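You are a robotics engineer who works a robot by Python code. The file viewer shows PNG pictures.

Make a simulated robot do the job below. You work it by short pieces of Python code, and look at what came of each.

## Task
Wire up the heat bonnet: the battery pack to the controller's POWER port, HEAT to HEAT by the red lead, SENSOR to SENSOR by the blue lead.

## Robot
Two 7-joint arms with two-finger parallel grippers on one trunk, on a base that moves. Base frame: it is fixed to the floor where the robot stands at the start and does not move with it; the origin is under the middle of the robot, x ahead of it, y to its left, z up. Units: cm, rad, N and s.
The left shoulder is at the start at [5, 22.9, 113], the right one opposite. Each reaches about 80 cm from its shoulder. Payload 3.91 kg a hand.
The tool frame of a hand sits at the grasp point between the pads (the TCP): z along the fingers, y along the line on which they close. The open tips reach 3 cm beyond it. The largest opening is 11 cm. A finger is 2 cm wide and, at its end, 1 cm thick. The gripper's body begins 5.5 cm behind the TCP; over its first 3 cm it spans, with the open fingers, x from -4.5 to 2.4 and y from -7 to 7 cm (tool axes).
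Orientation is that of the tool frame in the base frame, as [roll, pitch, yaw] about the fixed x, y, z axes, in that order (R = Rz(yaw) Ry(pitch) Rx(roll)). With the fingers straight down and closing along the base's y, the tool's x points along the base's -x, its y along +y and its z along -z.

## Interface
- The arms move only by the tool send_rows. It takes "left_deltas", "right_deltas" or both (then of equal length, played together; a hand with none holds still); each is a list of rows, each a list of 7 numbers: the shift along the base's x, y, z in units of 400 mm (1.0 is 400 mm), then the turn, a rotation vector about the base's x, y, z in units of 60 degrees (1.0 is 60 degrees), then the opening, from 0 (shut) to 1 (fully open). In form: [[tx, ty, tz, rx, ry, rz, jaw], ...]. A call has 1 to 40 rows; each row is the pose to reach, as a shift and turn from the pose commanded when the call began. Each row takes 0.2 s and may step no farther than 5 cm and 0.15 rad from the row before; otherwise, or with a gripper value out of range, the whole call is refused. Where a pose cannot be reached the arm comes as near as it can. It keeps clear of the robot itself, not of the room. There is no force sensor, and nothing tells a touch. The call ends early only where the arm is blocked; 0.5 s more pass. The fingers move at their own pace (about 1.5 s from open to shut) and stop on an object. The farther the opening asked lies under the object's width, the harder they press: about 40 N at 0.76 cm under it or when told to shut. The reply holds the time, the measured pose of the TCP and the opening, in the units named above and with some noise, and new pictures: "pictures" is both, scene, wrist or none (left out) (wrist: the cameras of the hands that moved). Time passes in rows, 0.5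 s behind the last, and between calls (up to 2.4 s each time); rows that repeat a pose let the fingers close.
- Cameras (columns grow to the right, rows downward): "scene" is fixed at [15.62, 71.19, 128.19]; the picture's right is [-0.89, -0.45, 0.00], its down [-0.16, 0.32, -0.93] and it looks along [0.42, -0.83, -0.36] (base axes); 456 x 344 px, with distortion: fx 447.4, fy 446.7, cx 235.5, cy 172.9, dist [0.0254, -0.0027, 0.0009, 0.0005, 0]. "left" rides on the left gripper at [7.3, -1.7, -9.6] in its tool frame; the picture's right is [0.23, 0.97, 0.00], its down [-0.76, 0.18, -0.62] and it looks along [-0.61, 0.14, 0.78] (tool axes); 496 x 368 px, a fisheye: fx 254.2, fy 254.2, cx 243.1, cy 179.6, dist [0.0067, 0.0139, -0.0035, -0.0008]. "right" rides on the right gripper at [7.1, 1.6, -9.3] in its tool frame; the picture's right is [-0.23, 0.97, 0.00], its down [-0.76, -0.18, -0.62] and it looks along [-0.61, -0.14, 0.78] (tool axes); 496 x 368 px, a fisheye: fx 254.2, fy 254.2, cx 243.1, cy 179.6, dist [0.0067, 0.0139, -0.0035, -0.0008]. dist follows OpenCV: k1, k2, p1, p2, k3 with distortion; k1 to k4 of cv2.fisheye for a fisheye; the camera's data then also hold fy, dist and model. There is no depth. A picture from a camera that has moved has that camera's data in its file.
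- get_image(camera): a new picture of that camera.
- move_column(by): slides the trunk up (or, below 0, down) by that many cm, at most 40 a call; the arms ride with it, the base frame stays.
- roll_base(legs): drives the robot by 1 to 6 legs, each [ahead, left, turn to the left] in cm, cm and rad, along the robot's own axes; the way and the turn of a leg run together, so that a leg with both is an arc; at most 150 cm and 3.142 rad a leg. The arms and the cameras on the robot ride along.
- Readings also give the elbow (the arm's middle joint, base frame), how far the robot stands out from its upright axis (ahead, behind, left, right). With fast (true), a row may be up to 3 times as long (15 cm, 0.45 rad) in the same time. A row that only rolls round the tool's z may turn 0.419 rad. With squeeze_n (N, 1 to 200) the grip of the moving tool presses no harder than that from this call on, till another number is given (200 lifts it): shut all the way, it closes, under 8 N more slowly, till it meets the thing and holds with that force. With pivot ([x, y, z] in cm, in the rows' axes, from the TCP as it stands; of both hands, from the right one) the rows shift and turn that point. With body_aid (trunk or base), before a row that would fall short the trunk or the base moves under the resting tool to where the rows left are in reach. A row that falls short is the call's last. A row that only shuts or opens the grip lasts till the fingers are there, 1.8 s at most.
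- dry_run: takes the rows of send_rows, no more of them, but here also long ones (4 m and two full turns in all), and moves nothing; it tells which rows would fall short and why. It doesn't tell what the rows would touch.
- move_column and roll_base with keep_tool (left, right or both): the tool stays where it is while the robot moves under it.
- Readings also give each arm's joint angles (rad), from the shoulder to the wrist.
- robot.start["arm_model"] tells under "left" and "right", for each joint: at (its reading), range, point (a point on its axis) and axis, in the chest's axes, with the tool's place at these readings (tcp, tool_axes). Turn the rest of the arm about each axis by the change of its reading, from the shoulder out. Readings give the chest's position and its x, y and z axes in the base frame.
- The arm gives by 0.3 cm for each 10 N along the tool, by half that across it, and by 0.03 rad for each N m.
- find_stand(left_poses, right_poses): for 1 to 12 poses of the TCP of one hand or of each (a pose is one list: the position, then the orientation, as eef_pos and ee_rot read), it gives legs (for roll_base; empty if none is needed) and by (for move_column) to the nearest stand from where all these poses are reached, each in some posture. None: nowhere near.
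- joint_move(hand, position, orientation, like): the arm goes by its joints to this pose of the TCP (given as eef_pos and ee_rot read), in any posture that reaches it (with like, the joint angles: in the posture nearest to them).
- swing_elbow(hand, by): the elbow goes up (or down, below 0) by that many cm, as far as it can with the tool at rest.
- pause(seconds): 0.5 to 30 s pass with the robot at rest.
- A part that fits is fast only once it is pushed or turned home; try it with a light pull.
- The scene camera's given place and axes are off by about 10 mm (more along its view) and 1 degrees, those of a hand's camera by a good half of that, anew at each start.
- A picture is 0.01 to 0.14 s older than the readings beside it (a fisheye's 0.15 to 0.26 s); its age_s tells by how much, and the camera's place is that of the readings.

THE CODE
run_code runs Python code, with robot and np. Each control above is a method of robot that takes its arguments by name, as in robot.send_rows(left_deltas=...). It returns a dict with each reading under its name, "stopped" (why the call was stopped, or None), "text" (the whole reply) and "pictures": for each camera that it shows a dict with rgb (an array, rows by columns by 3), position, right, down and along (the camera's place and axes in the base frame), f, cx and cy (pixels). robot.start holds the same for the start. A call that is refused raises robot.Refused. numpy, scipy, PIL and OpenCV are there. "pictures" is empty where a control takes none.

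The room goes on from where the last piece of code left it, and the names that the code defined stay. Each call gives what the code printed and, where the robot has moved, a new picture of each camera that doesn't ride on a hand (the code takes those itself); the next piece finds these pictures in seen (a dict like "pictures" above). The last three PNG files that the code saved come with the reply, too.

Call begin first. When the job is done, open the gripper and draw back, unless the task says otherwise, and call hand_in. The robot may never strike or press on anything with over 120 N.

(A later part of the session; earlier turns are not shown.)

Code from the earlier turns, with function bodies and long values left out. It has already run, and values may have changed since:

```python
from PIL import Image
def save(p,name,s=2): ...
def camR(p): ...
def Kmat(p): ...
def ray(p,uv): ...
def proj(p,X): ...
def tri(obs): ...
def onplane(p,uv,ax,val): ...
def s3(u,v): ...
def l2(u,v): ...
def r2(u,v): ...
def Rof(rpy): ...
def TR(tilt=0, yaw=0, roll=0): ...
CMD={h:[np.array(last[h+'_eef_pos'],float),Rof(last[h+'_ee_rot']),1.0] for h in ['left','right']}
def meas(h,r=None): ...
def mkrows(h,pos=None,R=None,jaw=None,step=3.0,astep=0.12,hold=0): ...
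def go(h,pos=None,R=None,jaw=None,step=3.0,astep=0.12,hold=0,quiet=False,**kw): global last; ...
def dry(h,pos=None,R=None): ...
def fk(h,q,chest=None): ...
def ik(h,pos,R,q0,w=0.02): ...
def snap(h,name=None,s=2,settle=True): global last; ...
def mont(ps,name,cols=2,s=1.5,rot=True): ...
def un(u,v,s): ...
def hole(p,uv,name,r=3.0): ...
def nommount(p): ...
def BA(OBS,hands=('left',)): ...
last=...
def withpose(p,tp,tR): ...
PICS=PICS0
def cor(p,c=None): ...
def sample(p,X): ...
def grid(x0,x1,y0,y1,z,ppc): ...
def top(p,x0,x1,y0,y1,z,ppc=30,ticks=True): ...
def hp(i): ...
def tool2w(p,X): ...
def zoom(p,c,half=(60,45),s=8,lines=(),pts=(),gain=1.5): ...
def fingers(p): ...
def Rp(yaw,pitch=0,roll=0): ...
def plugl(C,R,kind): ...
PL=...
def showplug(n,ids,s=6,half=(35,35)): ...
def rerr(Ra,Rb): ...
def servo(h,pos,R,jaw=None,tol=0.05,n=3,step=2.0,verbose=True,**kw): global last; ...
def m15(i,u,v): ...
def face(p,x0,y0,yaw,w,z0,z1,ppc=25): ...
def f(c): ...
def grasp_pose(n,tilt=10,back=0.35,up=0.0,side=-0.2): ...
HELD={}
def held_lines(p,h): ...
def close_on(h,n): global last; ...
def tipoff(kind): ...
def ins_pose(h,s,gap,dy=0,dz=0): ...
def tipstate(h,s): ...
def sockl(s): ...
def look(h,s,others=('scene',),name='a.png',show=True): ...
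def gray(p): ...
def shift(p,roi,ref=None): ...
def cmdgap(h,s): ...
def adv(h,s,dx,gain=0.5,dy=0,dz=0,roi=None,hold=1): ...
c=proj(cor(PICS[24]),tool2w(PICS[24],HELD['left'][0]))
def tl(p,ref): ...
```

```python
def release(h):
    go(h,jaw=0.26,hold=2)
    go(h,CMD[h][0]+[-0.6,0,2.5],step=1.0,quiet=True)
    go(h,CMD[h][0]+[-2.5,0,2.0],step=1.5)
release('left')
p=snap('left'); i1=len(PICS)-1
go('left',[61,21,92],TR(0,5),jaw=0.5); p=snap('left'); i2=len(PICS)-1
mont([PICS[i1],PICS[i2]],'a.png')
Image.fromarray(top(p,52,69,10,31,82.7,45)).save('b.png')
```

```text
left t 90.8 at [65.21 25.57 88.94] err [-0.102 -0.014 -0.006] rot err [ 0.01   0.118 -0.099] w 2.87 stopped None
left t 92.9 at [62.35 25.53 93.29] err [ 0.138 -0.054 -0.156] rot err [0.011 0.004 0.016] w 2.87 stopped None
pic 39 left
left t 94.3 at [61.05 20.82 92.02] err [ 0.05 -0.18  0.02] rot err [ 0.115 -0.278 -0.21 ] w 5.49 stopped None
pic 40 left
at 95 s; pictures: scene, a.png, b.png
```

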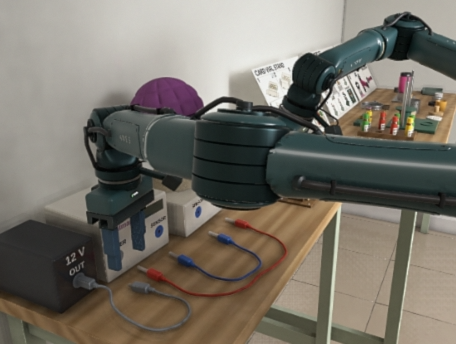

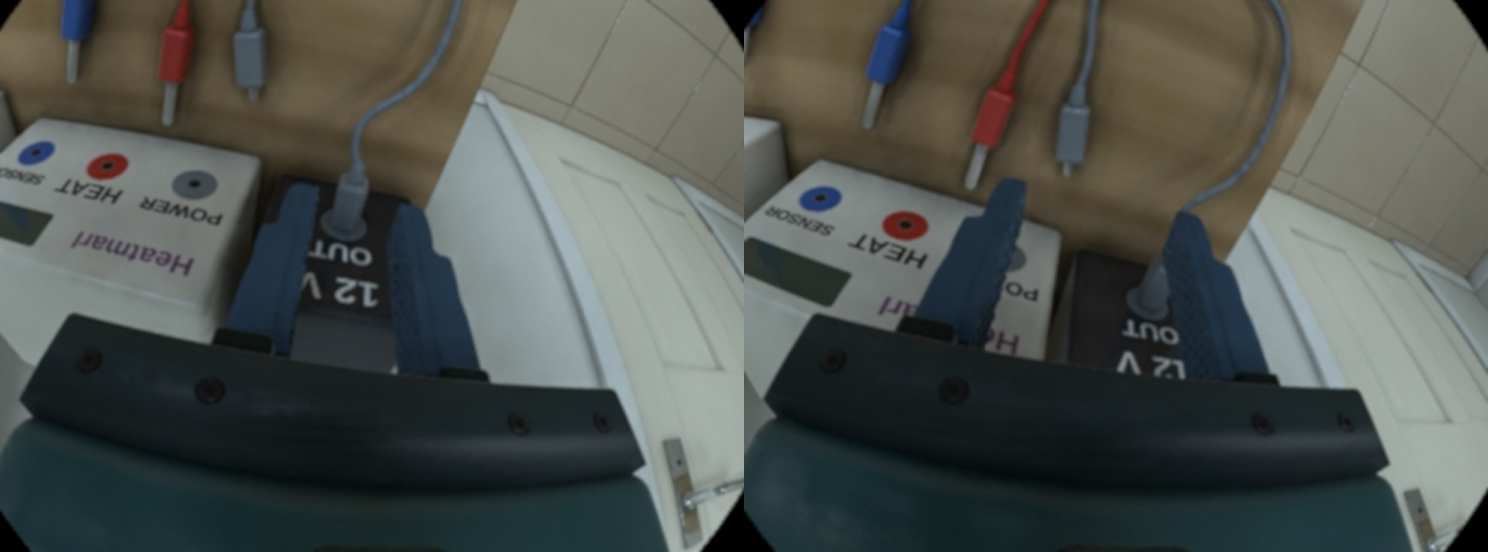

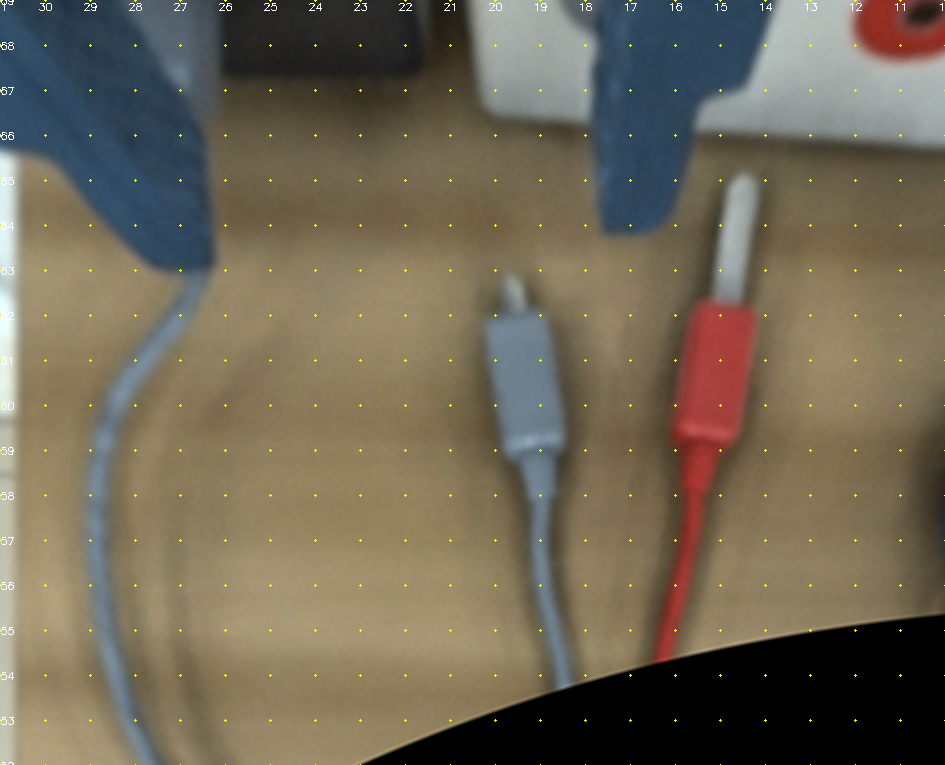

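```python
def servo(h,pos,R,jaw=None,tol=0.08,n=2,step=2.0,gain=0.6,**kw):
    pos=np.array(pos,float)
    go(h,pos,R,jaw,step=step,hold=1,quiet=True,**kw)
    for i in range(n+1):
        p,Rm=meas(h); e=pos-p; er=rerr(R,Rm)
        print(' servo',i,'err',-e,np.degrees(-er),'w',last[h+'_gripper_width'])
        if (np.abs(e).max()<tol) or i==n: break
        go(h,CMD[h][0]+gain*e,hold=1,quiet=True)
def plugview(h,n,name=None,s=6):
    p=snap(h); C_,yw=PL[n]
    im=zoom(p,proj(cor(p),np.array(C_)+Rp(yw)[:,0]*0.7),(55,60),s,plugl(C_,Rp(yw),n[0]),gain=1.5 if h=='left' else 1.1)
    if name: Image.fromarray(im).save(name)
    return im
PL['g2']=([60.47,19.33,82.68],7.3)
pos,R=grasp_pose('g2',side=-0.15)
go('left',pos+[0,0,4],R,jaw=0.27); a=plugview('left','g2')
go('left',pos+[0,0,1.5],R,step=1.0)
servo('left',pos,R,step=0.6); b=plugview('left','g2')
Image.fromarray(np.hstack([a,b])).save('a.png')
```

```text
left t 95.5 at [59.61 19.1  89.45] err [-0.048  0.025  0.002] rot err [ 0.085  0.042 -0.031] w 3.0 stopped None
pic 41 left
left t 97.0 at [59.71 19.1  87.02] err [0.052 0.025 0.072] rot err [-0.052  0.14  -0.053] w 3.0 stopped None
 servo 0 err [ 0.072 -0.075  0.162] [-0.037  0.026 -0.053] w 3.0
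 servo 1 err [-0.068  0.025  0.062] [-0.037  0.026 -0.053] w 3.0
pic 42 left
at 99 s; pictures: scene, a.png
```

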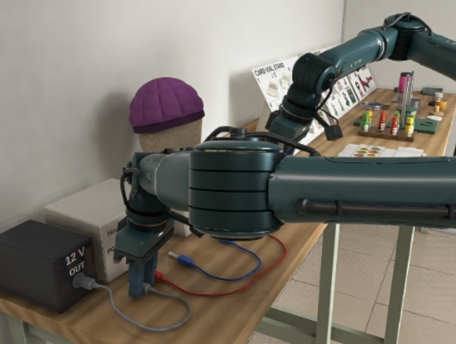

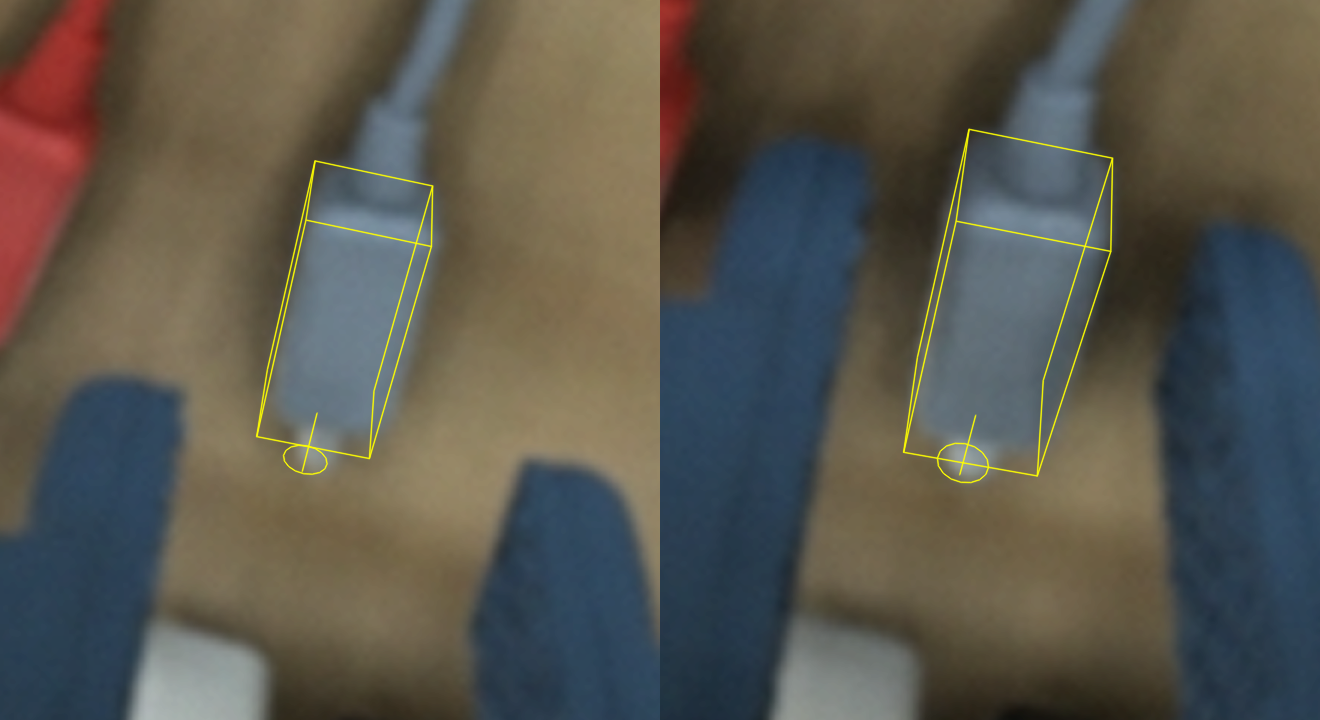

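```python
close_on('left','g2'); HELD['left'][0]+=np.array([0.04,0.05,0.0])
p=snap('left'); c=proj(cor(p),tool2w(p,HELD['left'][0]))
a=zoom(p,c,(45,45),7,held_lines(p,'left'))
go('left',CMD['left'][0]+[0,0,3.3],step=1.0)
p=snap('left')
b=zoom(p,c,(45,45),7,held_lines(p,'left'))
Image.fromarray(np.hstack([a,b])).save('b.png')
pos,R=ins_pose('left','pow',2.0); go('left',pos,R,step=1.0,astep=0.06)
pos,R=ins_pose('left','pow',0.7); servo('left',pos,R,step=0.5)
look('left','pow')
```

```text
left t 100.3 at [59.58 19.09 85.5 ] err [-0.034 -0.03   0.149] rot err [-0.037  0.026 -0.053] w 1.86 stopped None
left t 101.7 at [59.58 19.09 85.5 ] err [-0.034 -0.03   0.149] rot err [-0.037  0.026 -0.053] w 1.26 stopped None
plug in tool [-0.411  0.127  2.935]
pic 43 left
left t 103.4 at [59.64 19.14 88.7 ] err [0.026 0.02  0.049] rot err [-0.052  0.14  -0.053] w 1.26 stopped None
pic 44 left
left t 105.0 at [60.92 17.59 88.75] err [-0.156 -0.142 -0.071] rot err [0.053 0.284 0.348] w 1.26 stopped None
 servo 0 err [-0.003 -0.079  0.039] [0.045 0.169 0.176] w 1.26
pic 45 left
pic 46 scene
tip rel socket [-0.715 -0.088  0.009] [ 0.176 -0.172]
at 107 s; pictures: scene, b.png, a.png
```

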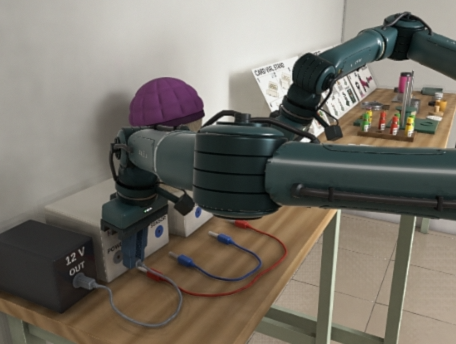

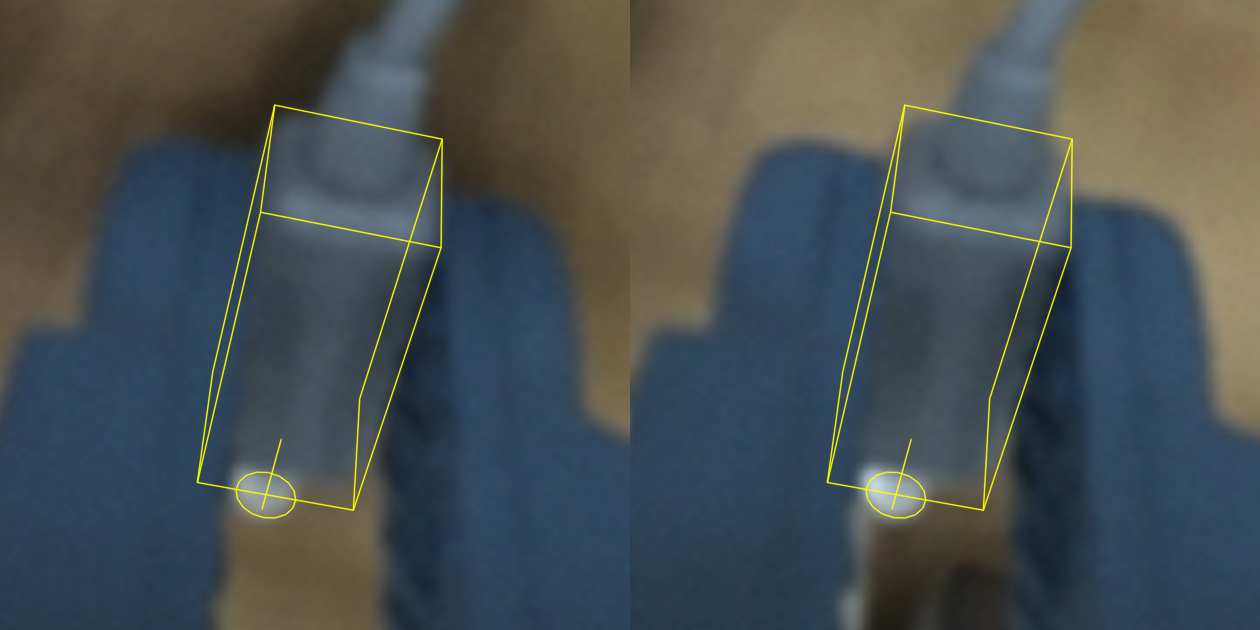

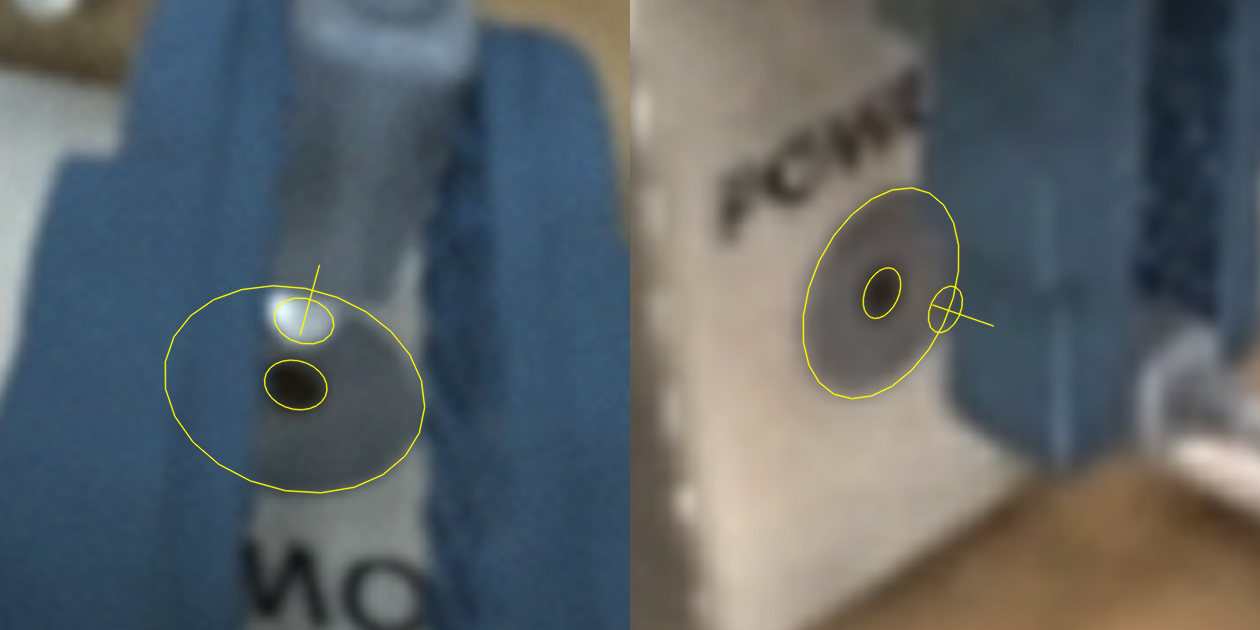

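```python
SREF=snap('scene',settle=False)
for i in range(3): adv('left','pow',0.22,gain=0.4,dz=-0.04,roi='ctl')
look('left','pow',(),name='a.png')
for i in range(4): adv('left','pow',0.2,gain=0.2,dz=-0.04,roi='ctl')
look('left','pow',(),name='b.png')
```

```text
pic 47 scene
cmd [-0.48   0.035 -0.02 ] tip [-0.437 -0.008  0.033] lag -0.04 ang [ 0.348 -0.115] w 1.26 (array([0.04, 0.01]), 1.0)
cmd [-0.26   0.038 -0.049] tip [-0.251  0.045 -0.098] lag -0.01 ang [ 0.221 -0.115] w 1.26 (array([-0.03,  0.02]), 1.0)
cmd [-0.04   0.02  -0.026] tip [ 0.037 -0.095 -0.011] lag -0.08 ang [ 0.393 -0.172] w 1.26 (array([-0.  ,  0.02]), 1.0)
pic 48 left
tip rel socket [ 0.019 -0.116 -0.021] [ 0.393 -0.172]
cmd [ 0.16   0.043 -0.03 ] tip [ 0.293  0.035 -0.107] lag -0.13 ang [ 0.3   -0.286] w 1.26 (array([0.02, 0.03]), 1.0)
cmd [ 0.36   0.036 -0.016] tip [ 0.381 -0.069 -0.087] lag -0.02 ang [ 0.3   -0.286] w 1.26 (array([-0.03,  0.03]), 1.0)
cmd [ 0.56   0.05  -0.007] tip [ 0.462  0.035 -0.05 ] lag 0.10 ang [ 0.243 -0.516] w 1.26 (array([0.01, 0.02]), 1.0)
cmd [ 0.76   0.043 -0.005] tip [ 0.373 -0.022 -0.164] lag 0.39 ang [ 0.243 -0.573] w 1.26 (array([0.06, 0.03]), 0.999)
pic 49 left
tip rel socket [ 0.576  0.093 -0.074] [ 0.243 -0.573]
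at 111 s; pictures: scene, a.png, b.png
```

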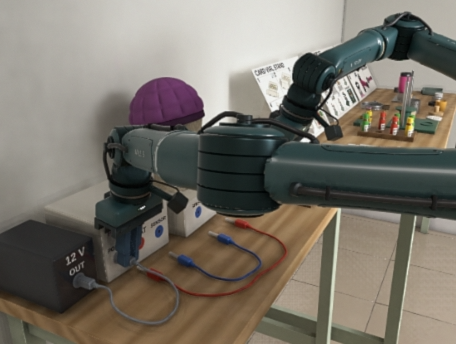

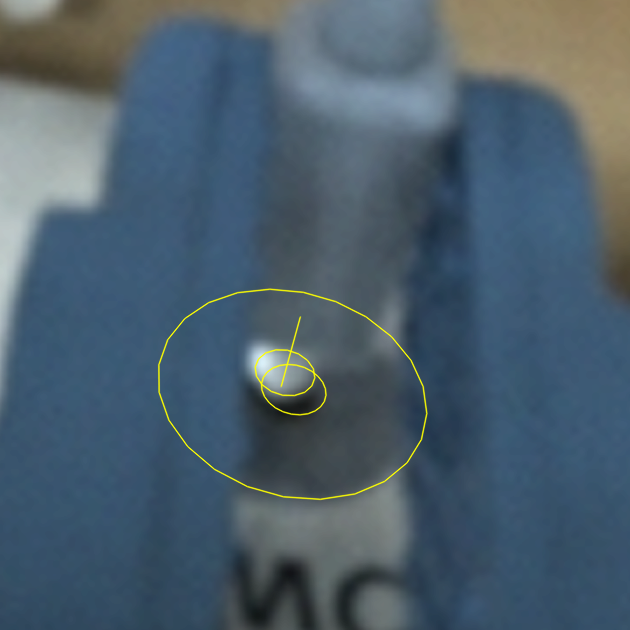

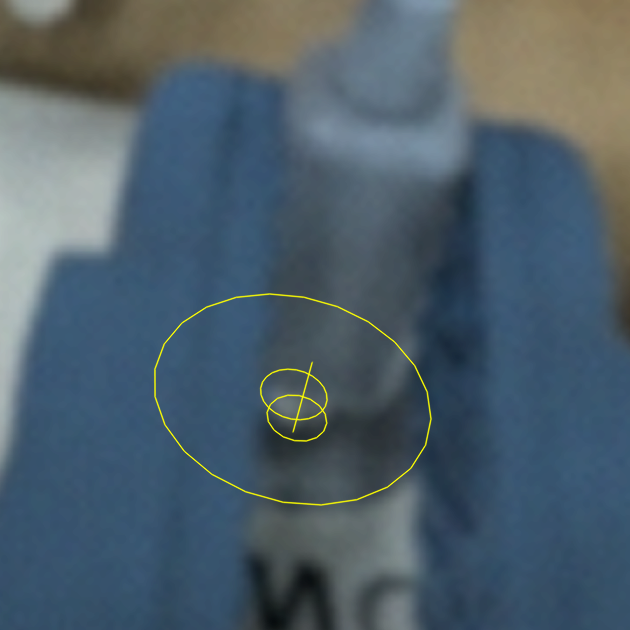

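```python
def labelshift(p,q):
    return shift(p,(int(c[0])-26,int(c[1])+36,int(c[0])-6,int(c[1])+60),q)
prev=PICS[-1]
for i in range(6):
    adv('left','pow',0.18,gain=0.0,roi='ctl'); p=snap('left'); print('   ',labelshift(p,prev),tipstate('left','pow')[0]); prev=p
Image.fromarray(np.hstack([zoom(PICS[i],c+[0,8],(40,60),6,gain=2) for i in (45,-3,-1)])).save('b.png')
```

```text
cmd [ 0.94   0.043 -0.005] tip [ 0.654 -0.062 -0.057] lag 0.29 ang [ 0.164 -0.63 ] w 1.26 (array([0.04, 0.01]), 0.999)
pic 50 left
    (array([ 0.32, -1.21]), 0.985) [ 0.664 -0.061 -0.057]
cmd [ 1.12   0.043 -0.005] tip [ 0.68   0.072 -0.074] lag 0.44 ang [ 0.118 -0.917] w 1.26 (array([ 0.2 , -0.02]), 0.999)
pic 51 left
    (array([ 0.17, -0.88]), 0.987) [ 0.68   0.072 -0.074]
cmd [ 1.3    0.043 -0.005] tip [ 0.89   0.052 -0.064] lag 0.41 ang [ 0.107 -0.745] w 1.26 (array([0.09, 0.01]), 0.999)
pic 52 left
    (array([ 0.43, -3.16]), 0.948) [ 0.899  0.056 -0.054]
cmd [ 1.48   0.043 -0.005] tip [ 1.163 -0.008 -0.177] lag 0.32 ang [ 0.186 -0.802] w 1.26 (array([0.07, 0.02]), 0.999)
pic 53 left
    (array([ 0.33, -1.68]), 0.994) [ 1.163 -0.008 -0.177]
cmd [ 1.66   0.043 -0.005] tip [ 1.168 -0.02  -0.174] lag 0.49 ang [ 0.004 -0.917] w 1.26 (array([0.15, 0.01]), 0.999)
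pic 54 left
    (array([ 0.06, -0.11]), 0.998) [ 1.168 -0.02  -0.174]
cmd [ 1.84   0.043 -0.005] tip [ 1.197  0.006 -0.183] lag 0.64 ang [ 0.233 -1.089] w 1.26 (array([ 0.06, -0.02]), 0.998)
pic 55 left
    (array([ 0.05, -0.05]), 0.992) [ 1.197  0.006 -0.183]
at 118 s; pictures: scene, b.png
```

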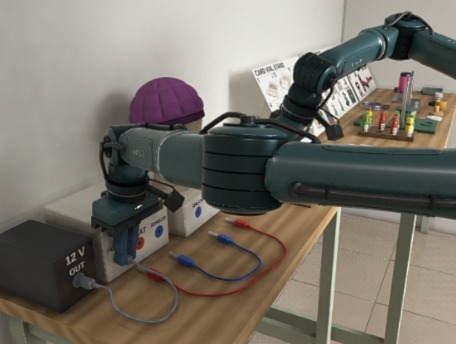

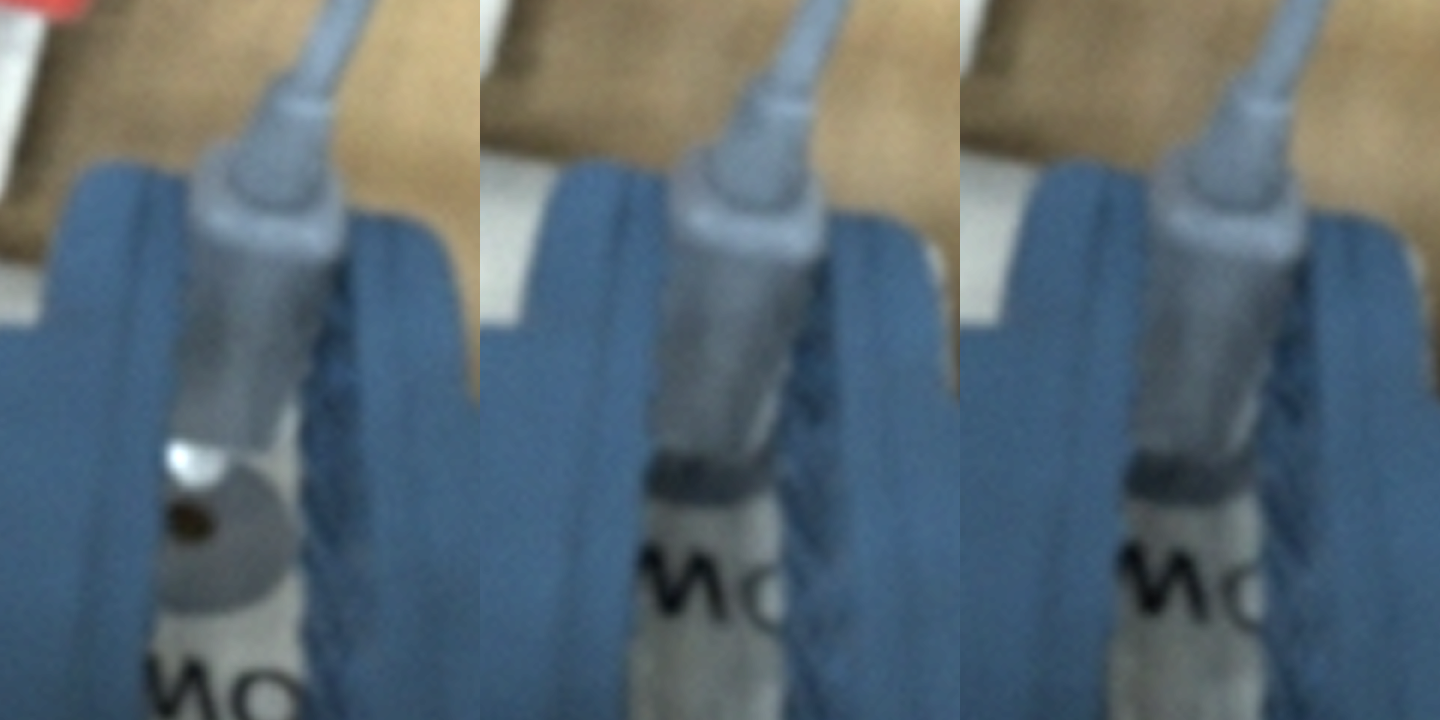

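```python
for d in (-0.65,-0.22,0.6,-0.33):
    adv('left','pow',d,gain=0.0,roi='ctl'); p=snap('left'); print('   ',labelshift(p,prev))
release('left')
go('left',[59.5,15,93],TR(0,-8),jaw=0.6); p=snap('left','a.png')
Image.fromarray(top(p,50,69,4,24,82.7,45)).save('b.png')
```

```text
cmd [ 1.19   0.043 -0.005] tip [ 1.203  0.002 -0.161] lag -0.01 ang [ 0.03  -0.172] w 1.26 (array([ 0.03, -0.03]), 0.999)
pic 56 left
    (array([-0.18,  0.42]), 0.983)
cmd [ 0.97   0.043 -0.005] tip [ 1.204  0.011 -0.155] lag -0.23 ang [0.077 0.287] w 1.26 (array([ 0.  , -0.03]), 0.999)
pic 57 left
    (array([-0.3 ,  0.63]), 0.982)
cmd [ 1.57   0.043 -0.005] tip [ 1.197 -0.003 -0.172] lag 0.37 ang [-0.115 -0.687] w 1.26 (array([ 0.02, -0.02]), 0.999)
pic 58 left
    (array([-0.14,  0.1 ]), 0.992)
cmd [ 1.24   0.043 -0.005] tip [ 1.206  0.013 -0.168] lag 0.03 ang [ 0.077 -0.286] w 1.26 (array([-0.05, -0.03]), 0.999)
pic 59 left
    (array([-0.2 ,  0.39]), 0.986)
left t 123.5 at [64.3  17.58 88.76] err [-0.011  0.037 -0.056] rot err [-0.041 -0.112  0.049] w 2.85 stopped None
left t 125.5 at [61.11 17.4  93.41] err [-0.101 -0.143  0.094] rot err [-0.046 -0.169  0.049] w 2.85 stopped None
left t 126.4 at [59.49 15.   92.94] err [-0.01  0.   -0.06] rot err [-0.171 -0.149 -0.17 ] w 6.58 stopped None
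pic 60 left
at 127 s; pictures: scene, a.png, b.png
```

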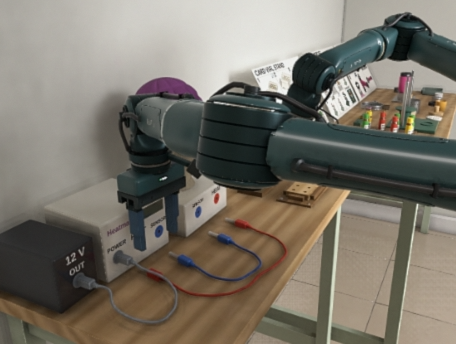

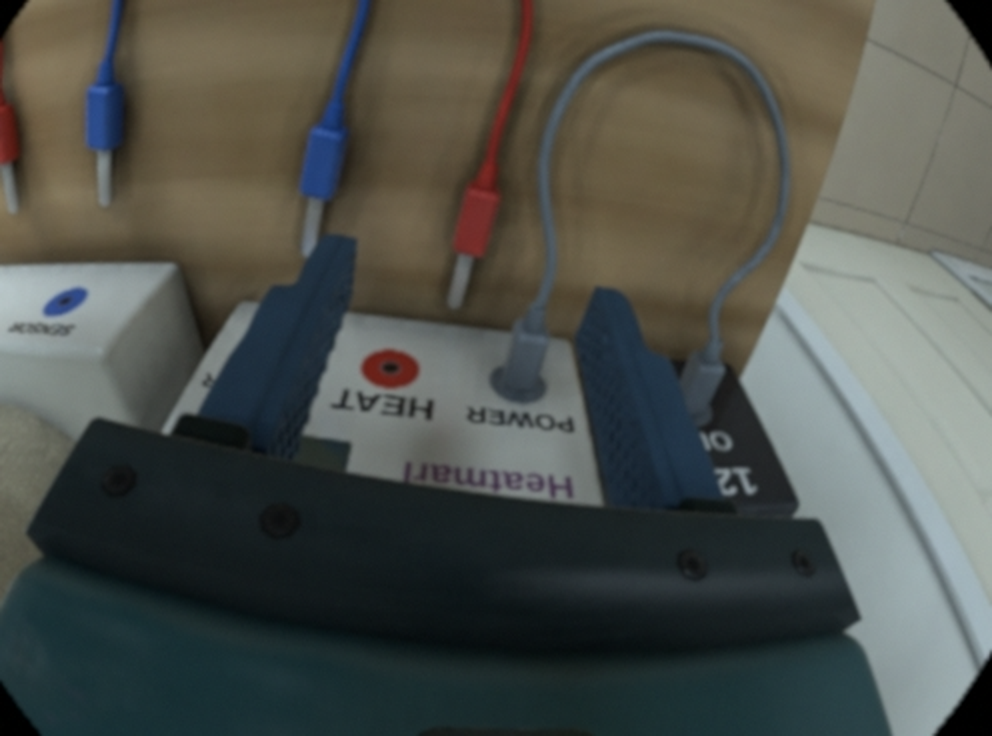

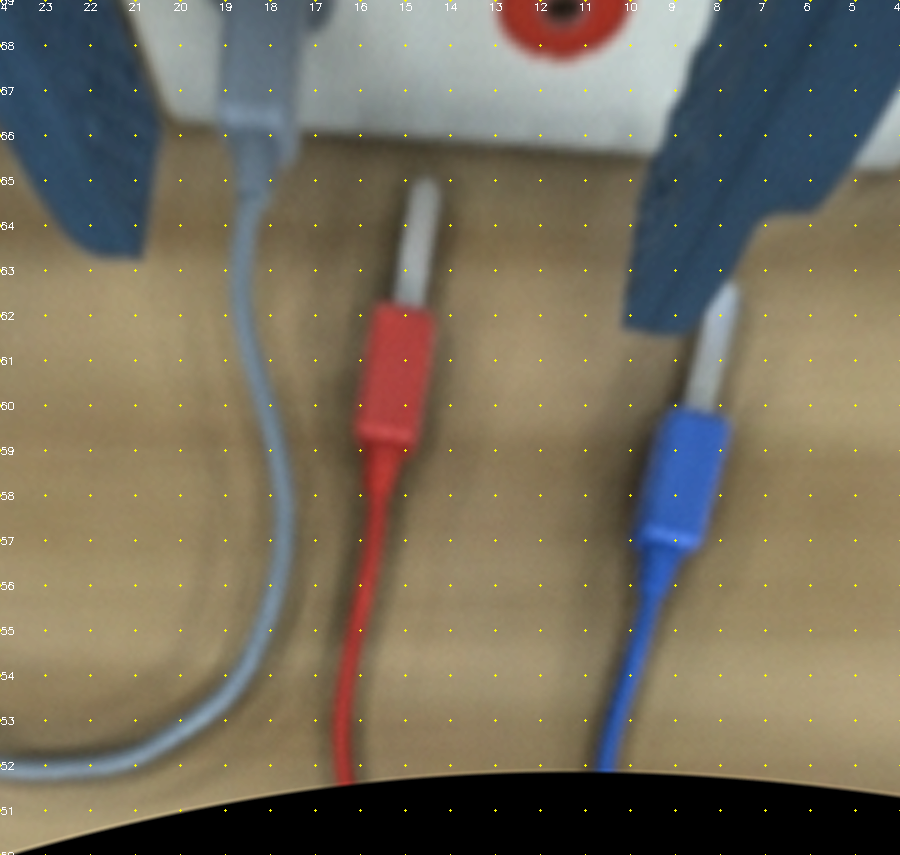

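```python
PL['r1']=([60.72,15.24,82.68],-9.0)
pos,R=grasp_pose('r1',side=-0.17)
go('left',pos+[0,-1.0,5],R,jaw=0.215)
go('left',pos+[0,-1.0,1.6],R,step=1.0)
servo('left',pos+[0,0,1.4],R,step=0.5); a=plugview('left','r1')
Image.fromarray(a).save('a.png')
```

```text
left t 127.9 at [59.68 14.1  90.3 ] err [-0.186 -0.103 -0.148] rot err [-0.158 -0.06   0.117] w 2.32 stopped None
left t 129.2 at [59.88 14.04 86.96] err [ 0.014 -0.163 -0.088] rot err [-0.158 -0.06   0.117] w 2.32 stopped None
 servo 0 err [-0.006 -0.033 -0.008] [-0.158 -0.06   0.117] w 2.32
pic 61 left
at 131 s; pictures: scene, a.png
```

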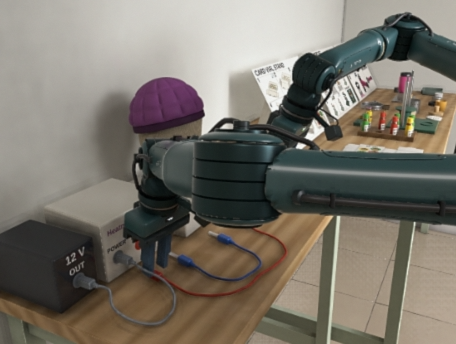

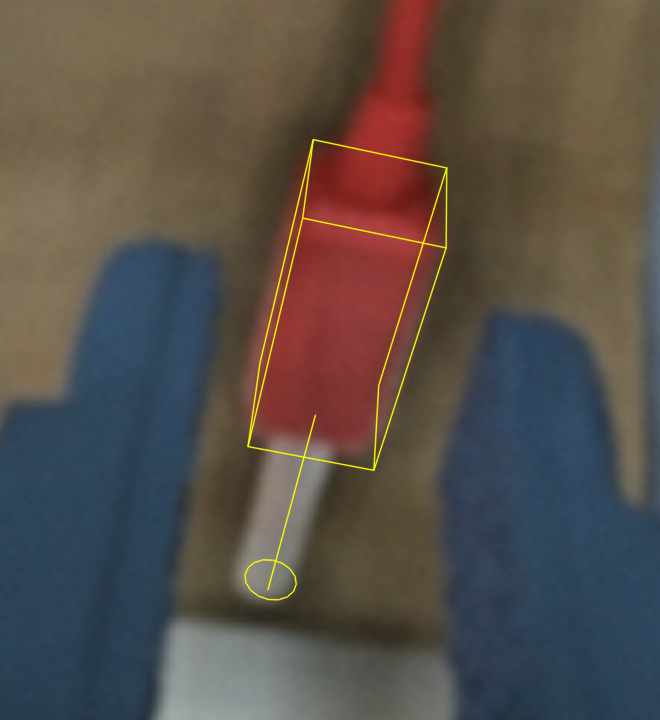

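```python
servo('left',pos+[0,-0.06,0],R,step=0.5); a=plugview('left','r1')
close_on('left','r1'); HELD['left'][0]+=np.array([0.0,0.05,0.0])
p=snap('left'); c=proj(cor(p),tool2w(p,HELD['left'][0]))
b=zoom(p,c+[0,12],(45,60),6,held_lines(p,'left'))
go('left',CMD['left'][0]+[-0.6,-0.3,1.0],step=0.5,quiet=True)
pos,R=ins_pose('left','cheat',1.8); go('left',pos,R,step=0.8,astep=0.06)
p=snap('left')
d=zoom(p,c+[0,12],(45,60),6,held_lines(p,'left'))
Image.fromarray(np.hstack([a,b,d])).save('b.png')
pos,R=ins_pose('left','cheat',0.7); servo('left',pos,R,step=0.5)
look('left','cheat',('scene','right'))
```

```text
servo 0 err [ 0.094 -0.073  0.032] [-0.14   0.053  0.059] w 2.32
 servo 1 err [0.004 0.117 0.052] [-0.158 -0.06   0.117] w 2.32
 servo 2 err [ 0.194  0.017 -0.098] [-0.158 -0.06   0.117] w 2.32
pic 62 left
left t 134.1 at [60.05 15.14 85.34] err [ 0.244  0.023 -0.058] rot err [-0.158 -0.06   0.117] w 1.83 stopped None
left t 135.5 at [60.05 15.14 85.34] err [ 0.244  0.023 -0.058] rot err [-0.158 -0.06   0.059] w 1.26 stopped None
plug in tool [-0.171  0.21   2.732]
pic 63 left
left t 138.4 at [59.19 12.23 88.68] err [ 0.071 -0.134  0.029] rot err [0.098 0.108 0.186] w 1.26 stopped None
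pic 64 left
 servo 0 err [ 0.044 -0.046  0.029] [0.106 0.222 0.186] w 1.26
pic 65 left
pic 66 scene
pic 67 right
tip rel socket [-0.661 -0.002  0.019] [ 0.186 -0.115]
at 140 s; pictures: scene, b.png, a.png
```

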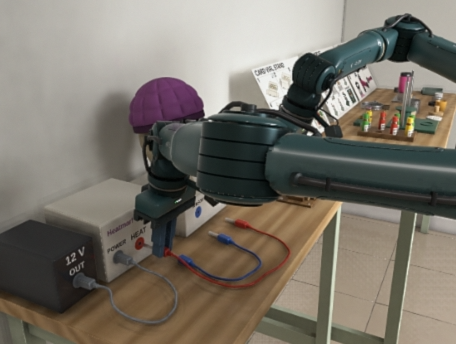

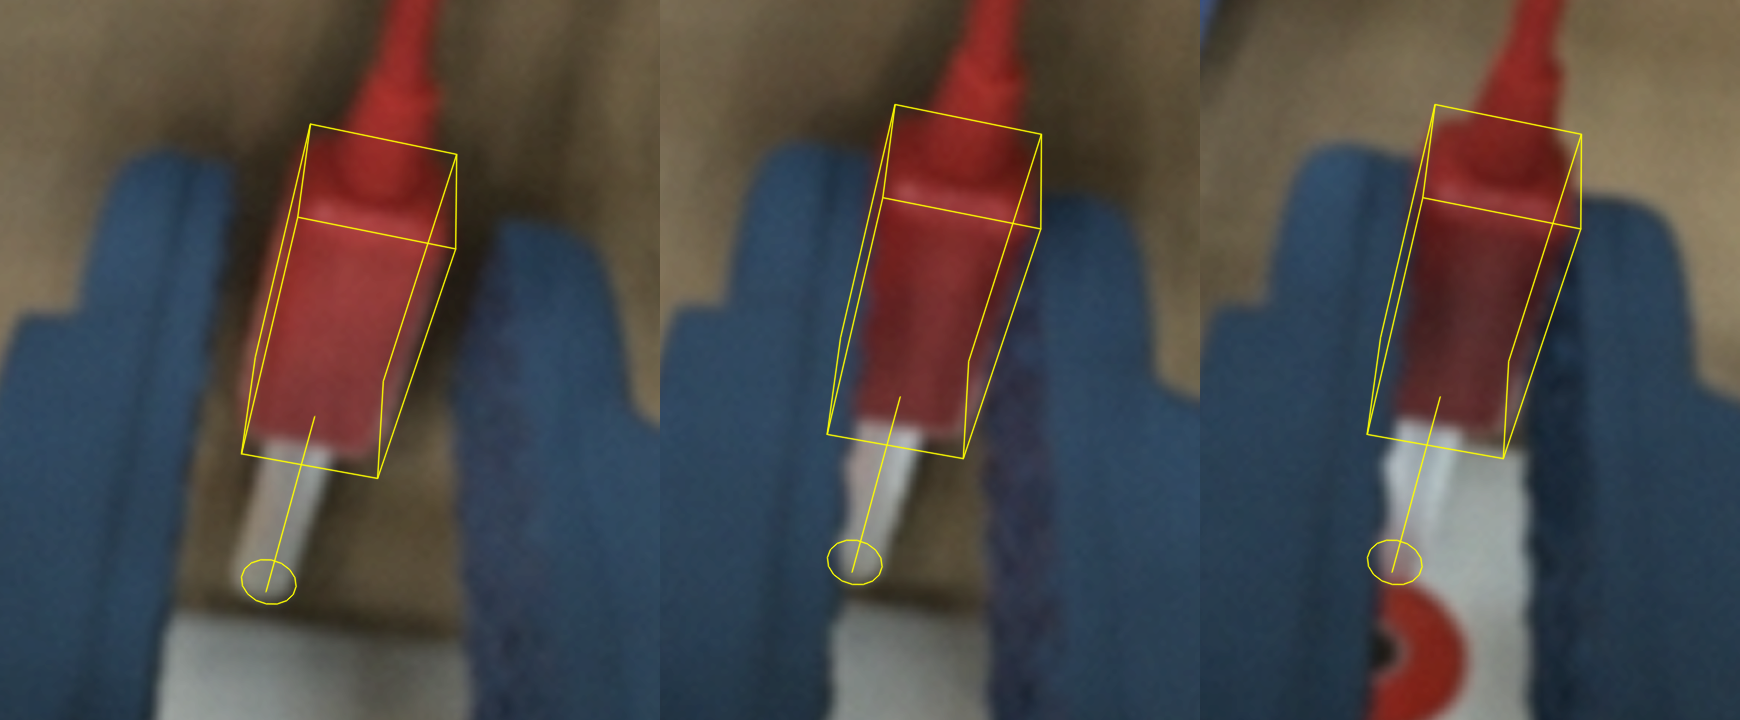

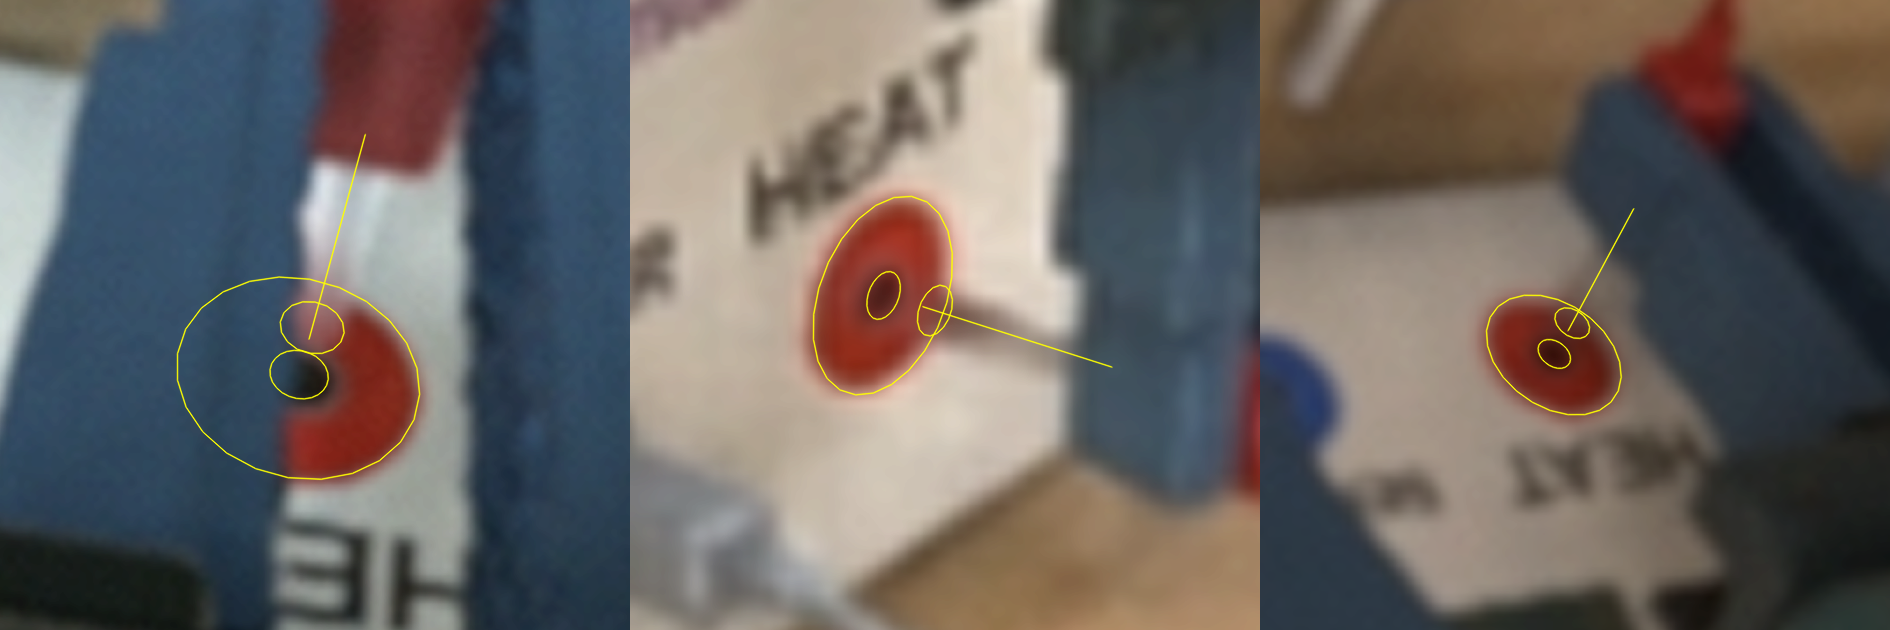

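```python
SREF=snap('scene',settle=False)
for i in range(3): adv('left','cheat',0.22,gain=0.3,dy=0.03,dz=-0.03,roi='ctl')
look('left','cheat',name='a.png')
for i in range(4):
    adv('left','cheat',0.22,gain=0.15,dy=0.03,dz=-0.03,roi='ctl')
    if cmdgap('left','cheat')[0]-tipstate('left','cheat')[0][0]>0.55: break
look('left','cheat',name='b.png')
```

```text
pic 68 scene
cmd [-0.48   0.009 -0.015] tip [-0.551 -0.064  0.029] lag 0.07 ang [ 0.186 -0.229] w 1.26 (array([0.14, 0.01]), 1.0)
cmd [-0.26   0.038 -0.033] tip [-0.322  0.173 -0.071] lag 0.06 ang [ 0.186 -0.115] w 1.26 (array([0.1, 0. ]), 1.0)
cmd [-0.04  -0.005 -0.02 ] tip [-0.103 -0.032 -0.081] lag 0.06 ang [ 0.071 -0.229] w 1.26 (array([0.15, 0.06]), 0.999)
pic 69 left
pic 70 scene
tip rel socket [-0.099 -0.001 -0.071] [ 0.186 -0.115]
cmd [ 0.18  -0.001 -0.014] tip [ 0.121 -0.034 -0.006] lag 0.06 ang [ 0.233 -0.172] w 1.26 (array([0.16, 0.07]), 0.999)
cmd [ 0.4    0.009 -0.018] tip [ 0.514 -0.011 -0.036] lag -0.11 ang [ 0.061 -0.287] w 1.26 (array([0.18, 0.08]), 0.998)
cmd [ 0.62   0.015 -0.017] tip [0.451 0.035 0.124] lag 0.17 ang [ 0.061 -0.287] w 1.26 (array([0.19, 0.12]), 0.997)
cmd [ 0.84   0.014 -0.04 ] tip [0.805 0.002 0.164] lag 0.03 ang [ 0.253 -0.286] w 1.26 (array([0.06, 0.11]), 0.997)
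pic 71 left
pic 72 scene
tip rel socket [ 0.818 -0.003  0.18 ] [ 0.263 -0.229]
at 145 s; pictures: scene, a.png, b.png
```

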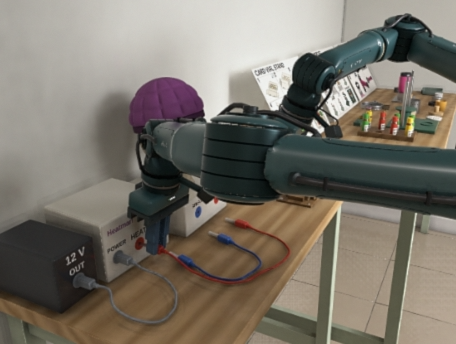

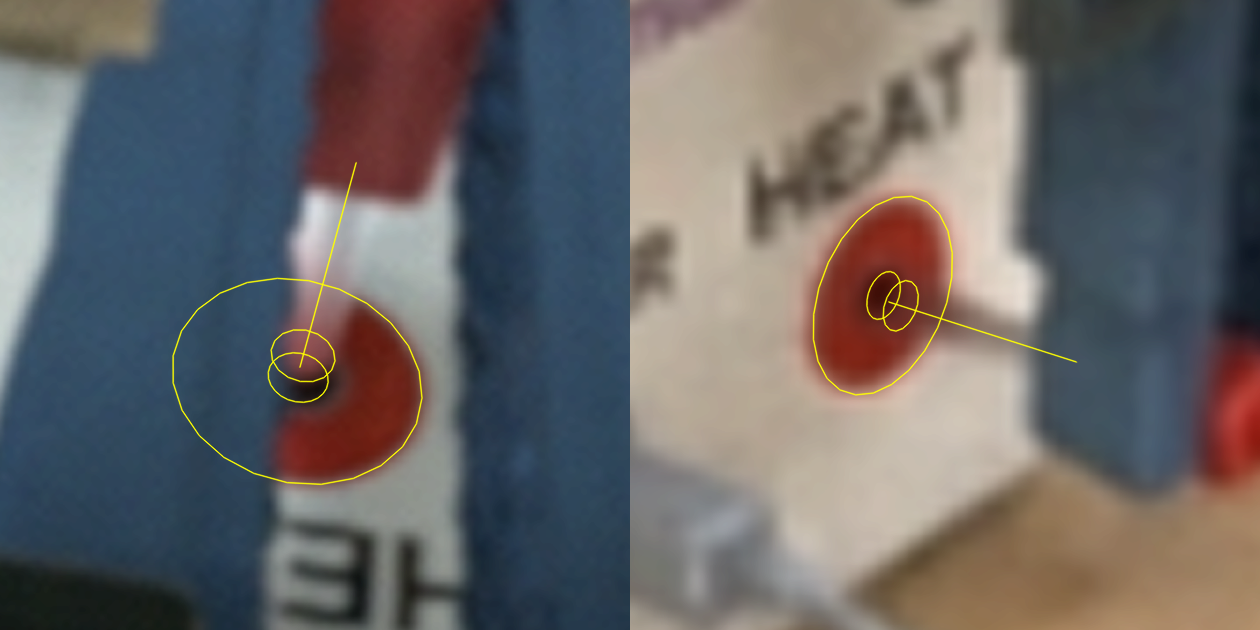

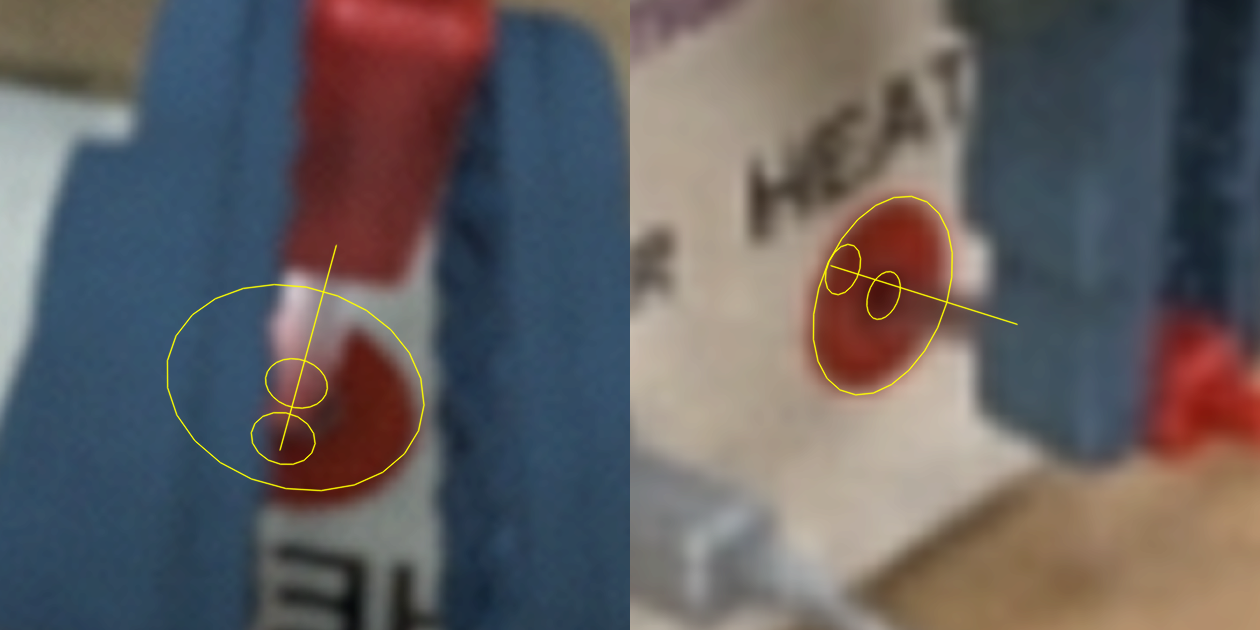

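```python
for i in range(7):
    adv('left','cheat',0.3,gain=0.0,roi='ctl')
    if cmdgap('left','cheat')[0]-tipstate('left','cheat')[0][0]>0.65: break
look('left','cheat',name='b.png')
```

```text
cmd [ 1.14   0.014 -0.04 ] tip [1.01  0.047 0.04 ] lag 0.13 ang [ 0.253 -0.115] w 1.26 (array([0.24, 0.09]), 0.997)
cmd [ 1.44   0.014 -0.04 ] tip [1.364 0.035 0.074] lag 0.08 ang [ 0.117 -0.287] w 1.26 (array([0.13, 0.08]), 0.997)
cmd [ 1.74   0.014 -0.04 ] tip [ 1.693 -0.041  0.059] lag 0.05 ang [ 0.164 -0.   ] w 1.26 (array([0.24, 0.09]), 0.997)
cmd [ 2.04   0.014 -0.04 ] tip [1.812 0.048 0.069] lag 0.23 ang [ 0.164 -0.115] w 1.26 (array([0.21, 0.13]), 0.996)
cmd [ 2.34   0.014 -0.04 ] tip [2.083 0.127 0.034] lag 0.26 ang [ 0.119 -0.401] w 1.26 (array([0.26, 0.16]), 0.995)
cmd [ 2.64   0.014 -0.04 ] tip [ 2.468  0.075 -0.066] lag 0.17 ang [ 0.119 -0.401] w 1.26 (array([0.3 , 0.19]), 0.993)
cmd [ 2.94   0.014 -0.04 ] tip [ 2.744 -0.071  0.054] lag 0.20 ang [ 0.107 -0.287] w 1.26 (array([0.27, 0.24]), 0.992)
pic 73 left
pic 74 scene
tip rel socket [ 2.744 -0.063  0.054] [ 0.129 -0.286]
at 150 s; pictures: scene, b.png
```

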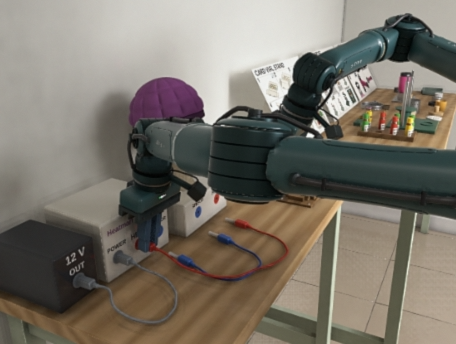

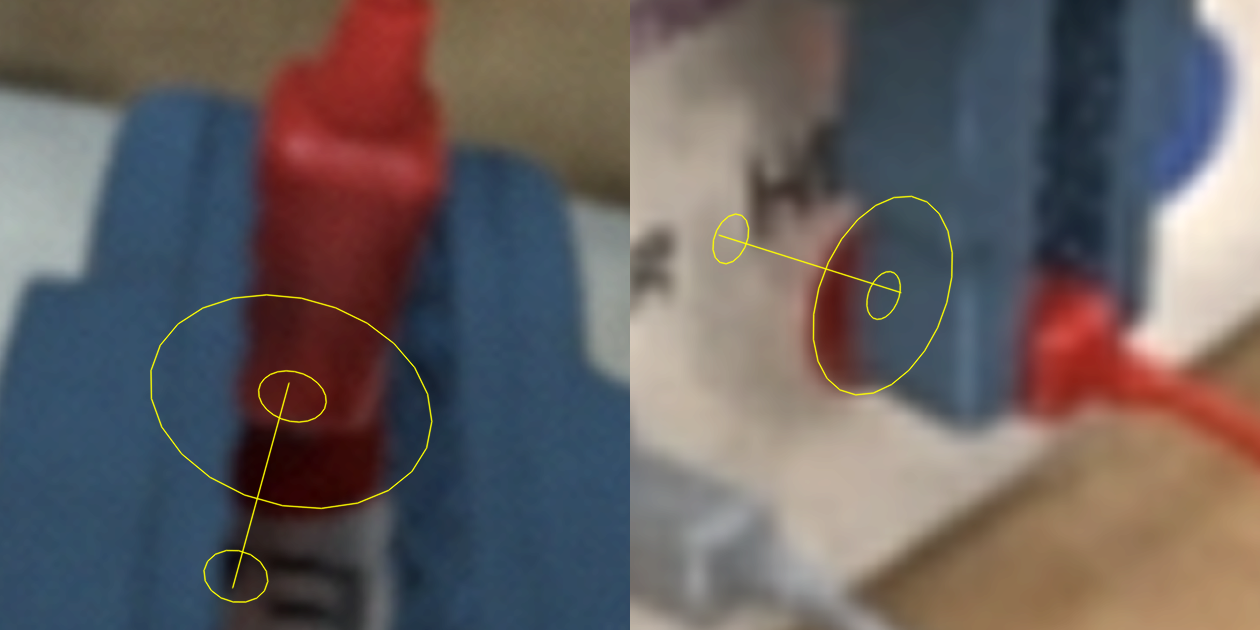

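```python
def seat(h,s,n,roi,dx=0.18,maxlag=0.7,box=None):
    prev=snap(h,settle=False)
    box=box or (int(c[0])-26,int(c[1])+30,int(c[0])-4,int(c[1])+60)
    for i in range(n):
        adv(h,s,dx,gain=0.0,roi=roi); p=snap(h); print('   ',shift(p,box,prev),tipstate(h,s)[0]); prev=p
        if cmdgap(h,s)[0]-tipstate(h,s)[0][0]>maxlag: break
seat('left','cheat',7,'ctl')
Image.fromarray(np.hstack([zoom(PICS[i],c+[0,8],(40,60),6,gain=2) for i in (73,-3,-1)])).save('b.png')
```

```text
pic 75 left
cmd [ 3.12   0.014 -0.04 ] tip [ 2.869 -0.059 -0.026] lag 0.25 ang [ 0.071 -0.401] w 1.26 (array([0.23, 0.25]), 0.991)
pic 76 left
    (array([ 0.11, -1.14]), 0.993) [ 2.869 -0.059 -0.026]
cmd [ 3.3    0.014 -0.04 ] tip [ 2.876 -0.022  0.014] lag 0.42 ang [ 0.059 -0.401] w 1.26 (array([0.26, 0.29]), 0.991)
pic 77 left
    (array([ 0.21, -1.8 ]), 0.996) [ 2.886 -0.022  0.004]
cmd [ 3.48   0.014 -0.04 ] tip [ 2.99   0.127 -0.067] lag 0.49 ang [ 0.059 -0.516] w 1.26 (array([0.3 , 0.31]), 0.99)
pic 78 left
    (array([ 0.15, -1.1 ]), 0.996) [ 2.991  0.117 -0.067]
cmd [ 3.66   0.014 -0.04 ] tip [ 2.989  0.135 -0.076] lag 0.67 ang [ 0.196 -0.745] w 1.26 (array([0.32, 0.33]), 0.99)
pic 79 left
    (array([-0.05, -0.15]), 0.999) [ 2.989  0.135 -0.076]
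cmd [ 3.84   0.014 -0.04 ] tip [ 3.143 -0.16  -0.071] lag 0.70 ang [ 0.206 -0.917] w 1.26 (array([-0.08,  0.37]), 0.98)
pic 80 left
    (array([ 0.16, -0.31]), 0.984) [ 3.153 -0.16  -0.071]
cmd [ 4.02   0.014 -0.04 ] tip [ 3.435 -0.063  0.067] lag 0.59 ang [ 0.164 -1.146] w 1.26 (array([-1.26,  0.14]), 0.972)
pic 81 left
    (array([-0.19, -0.  ]), 0.995) [ 3.435 -0.063  0.067]
cmd [ 4.2    0.014 -0.04 ] tip [ 3.873 -0.168  0.113] lag 0.33 ang [ 0.221 -0.745] w 1.26 (array([-3.62, -0.32]), 0.947)
pic 82 left
    (array([-0.06,  0.15]), 0.993) [ 3.872 -0.162  0.113]
at 158 s; pictures: scene, b.png
```

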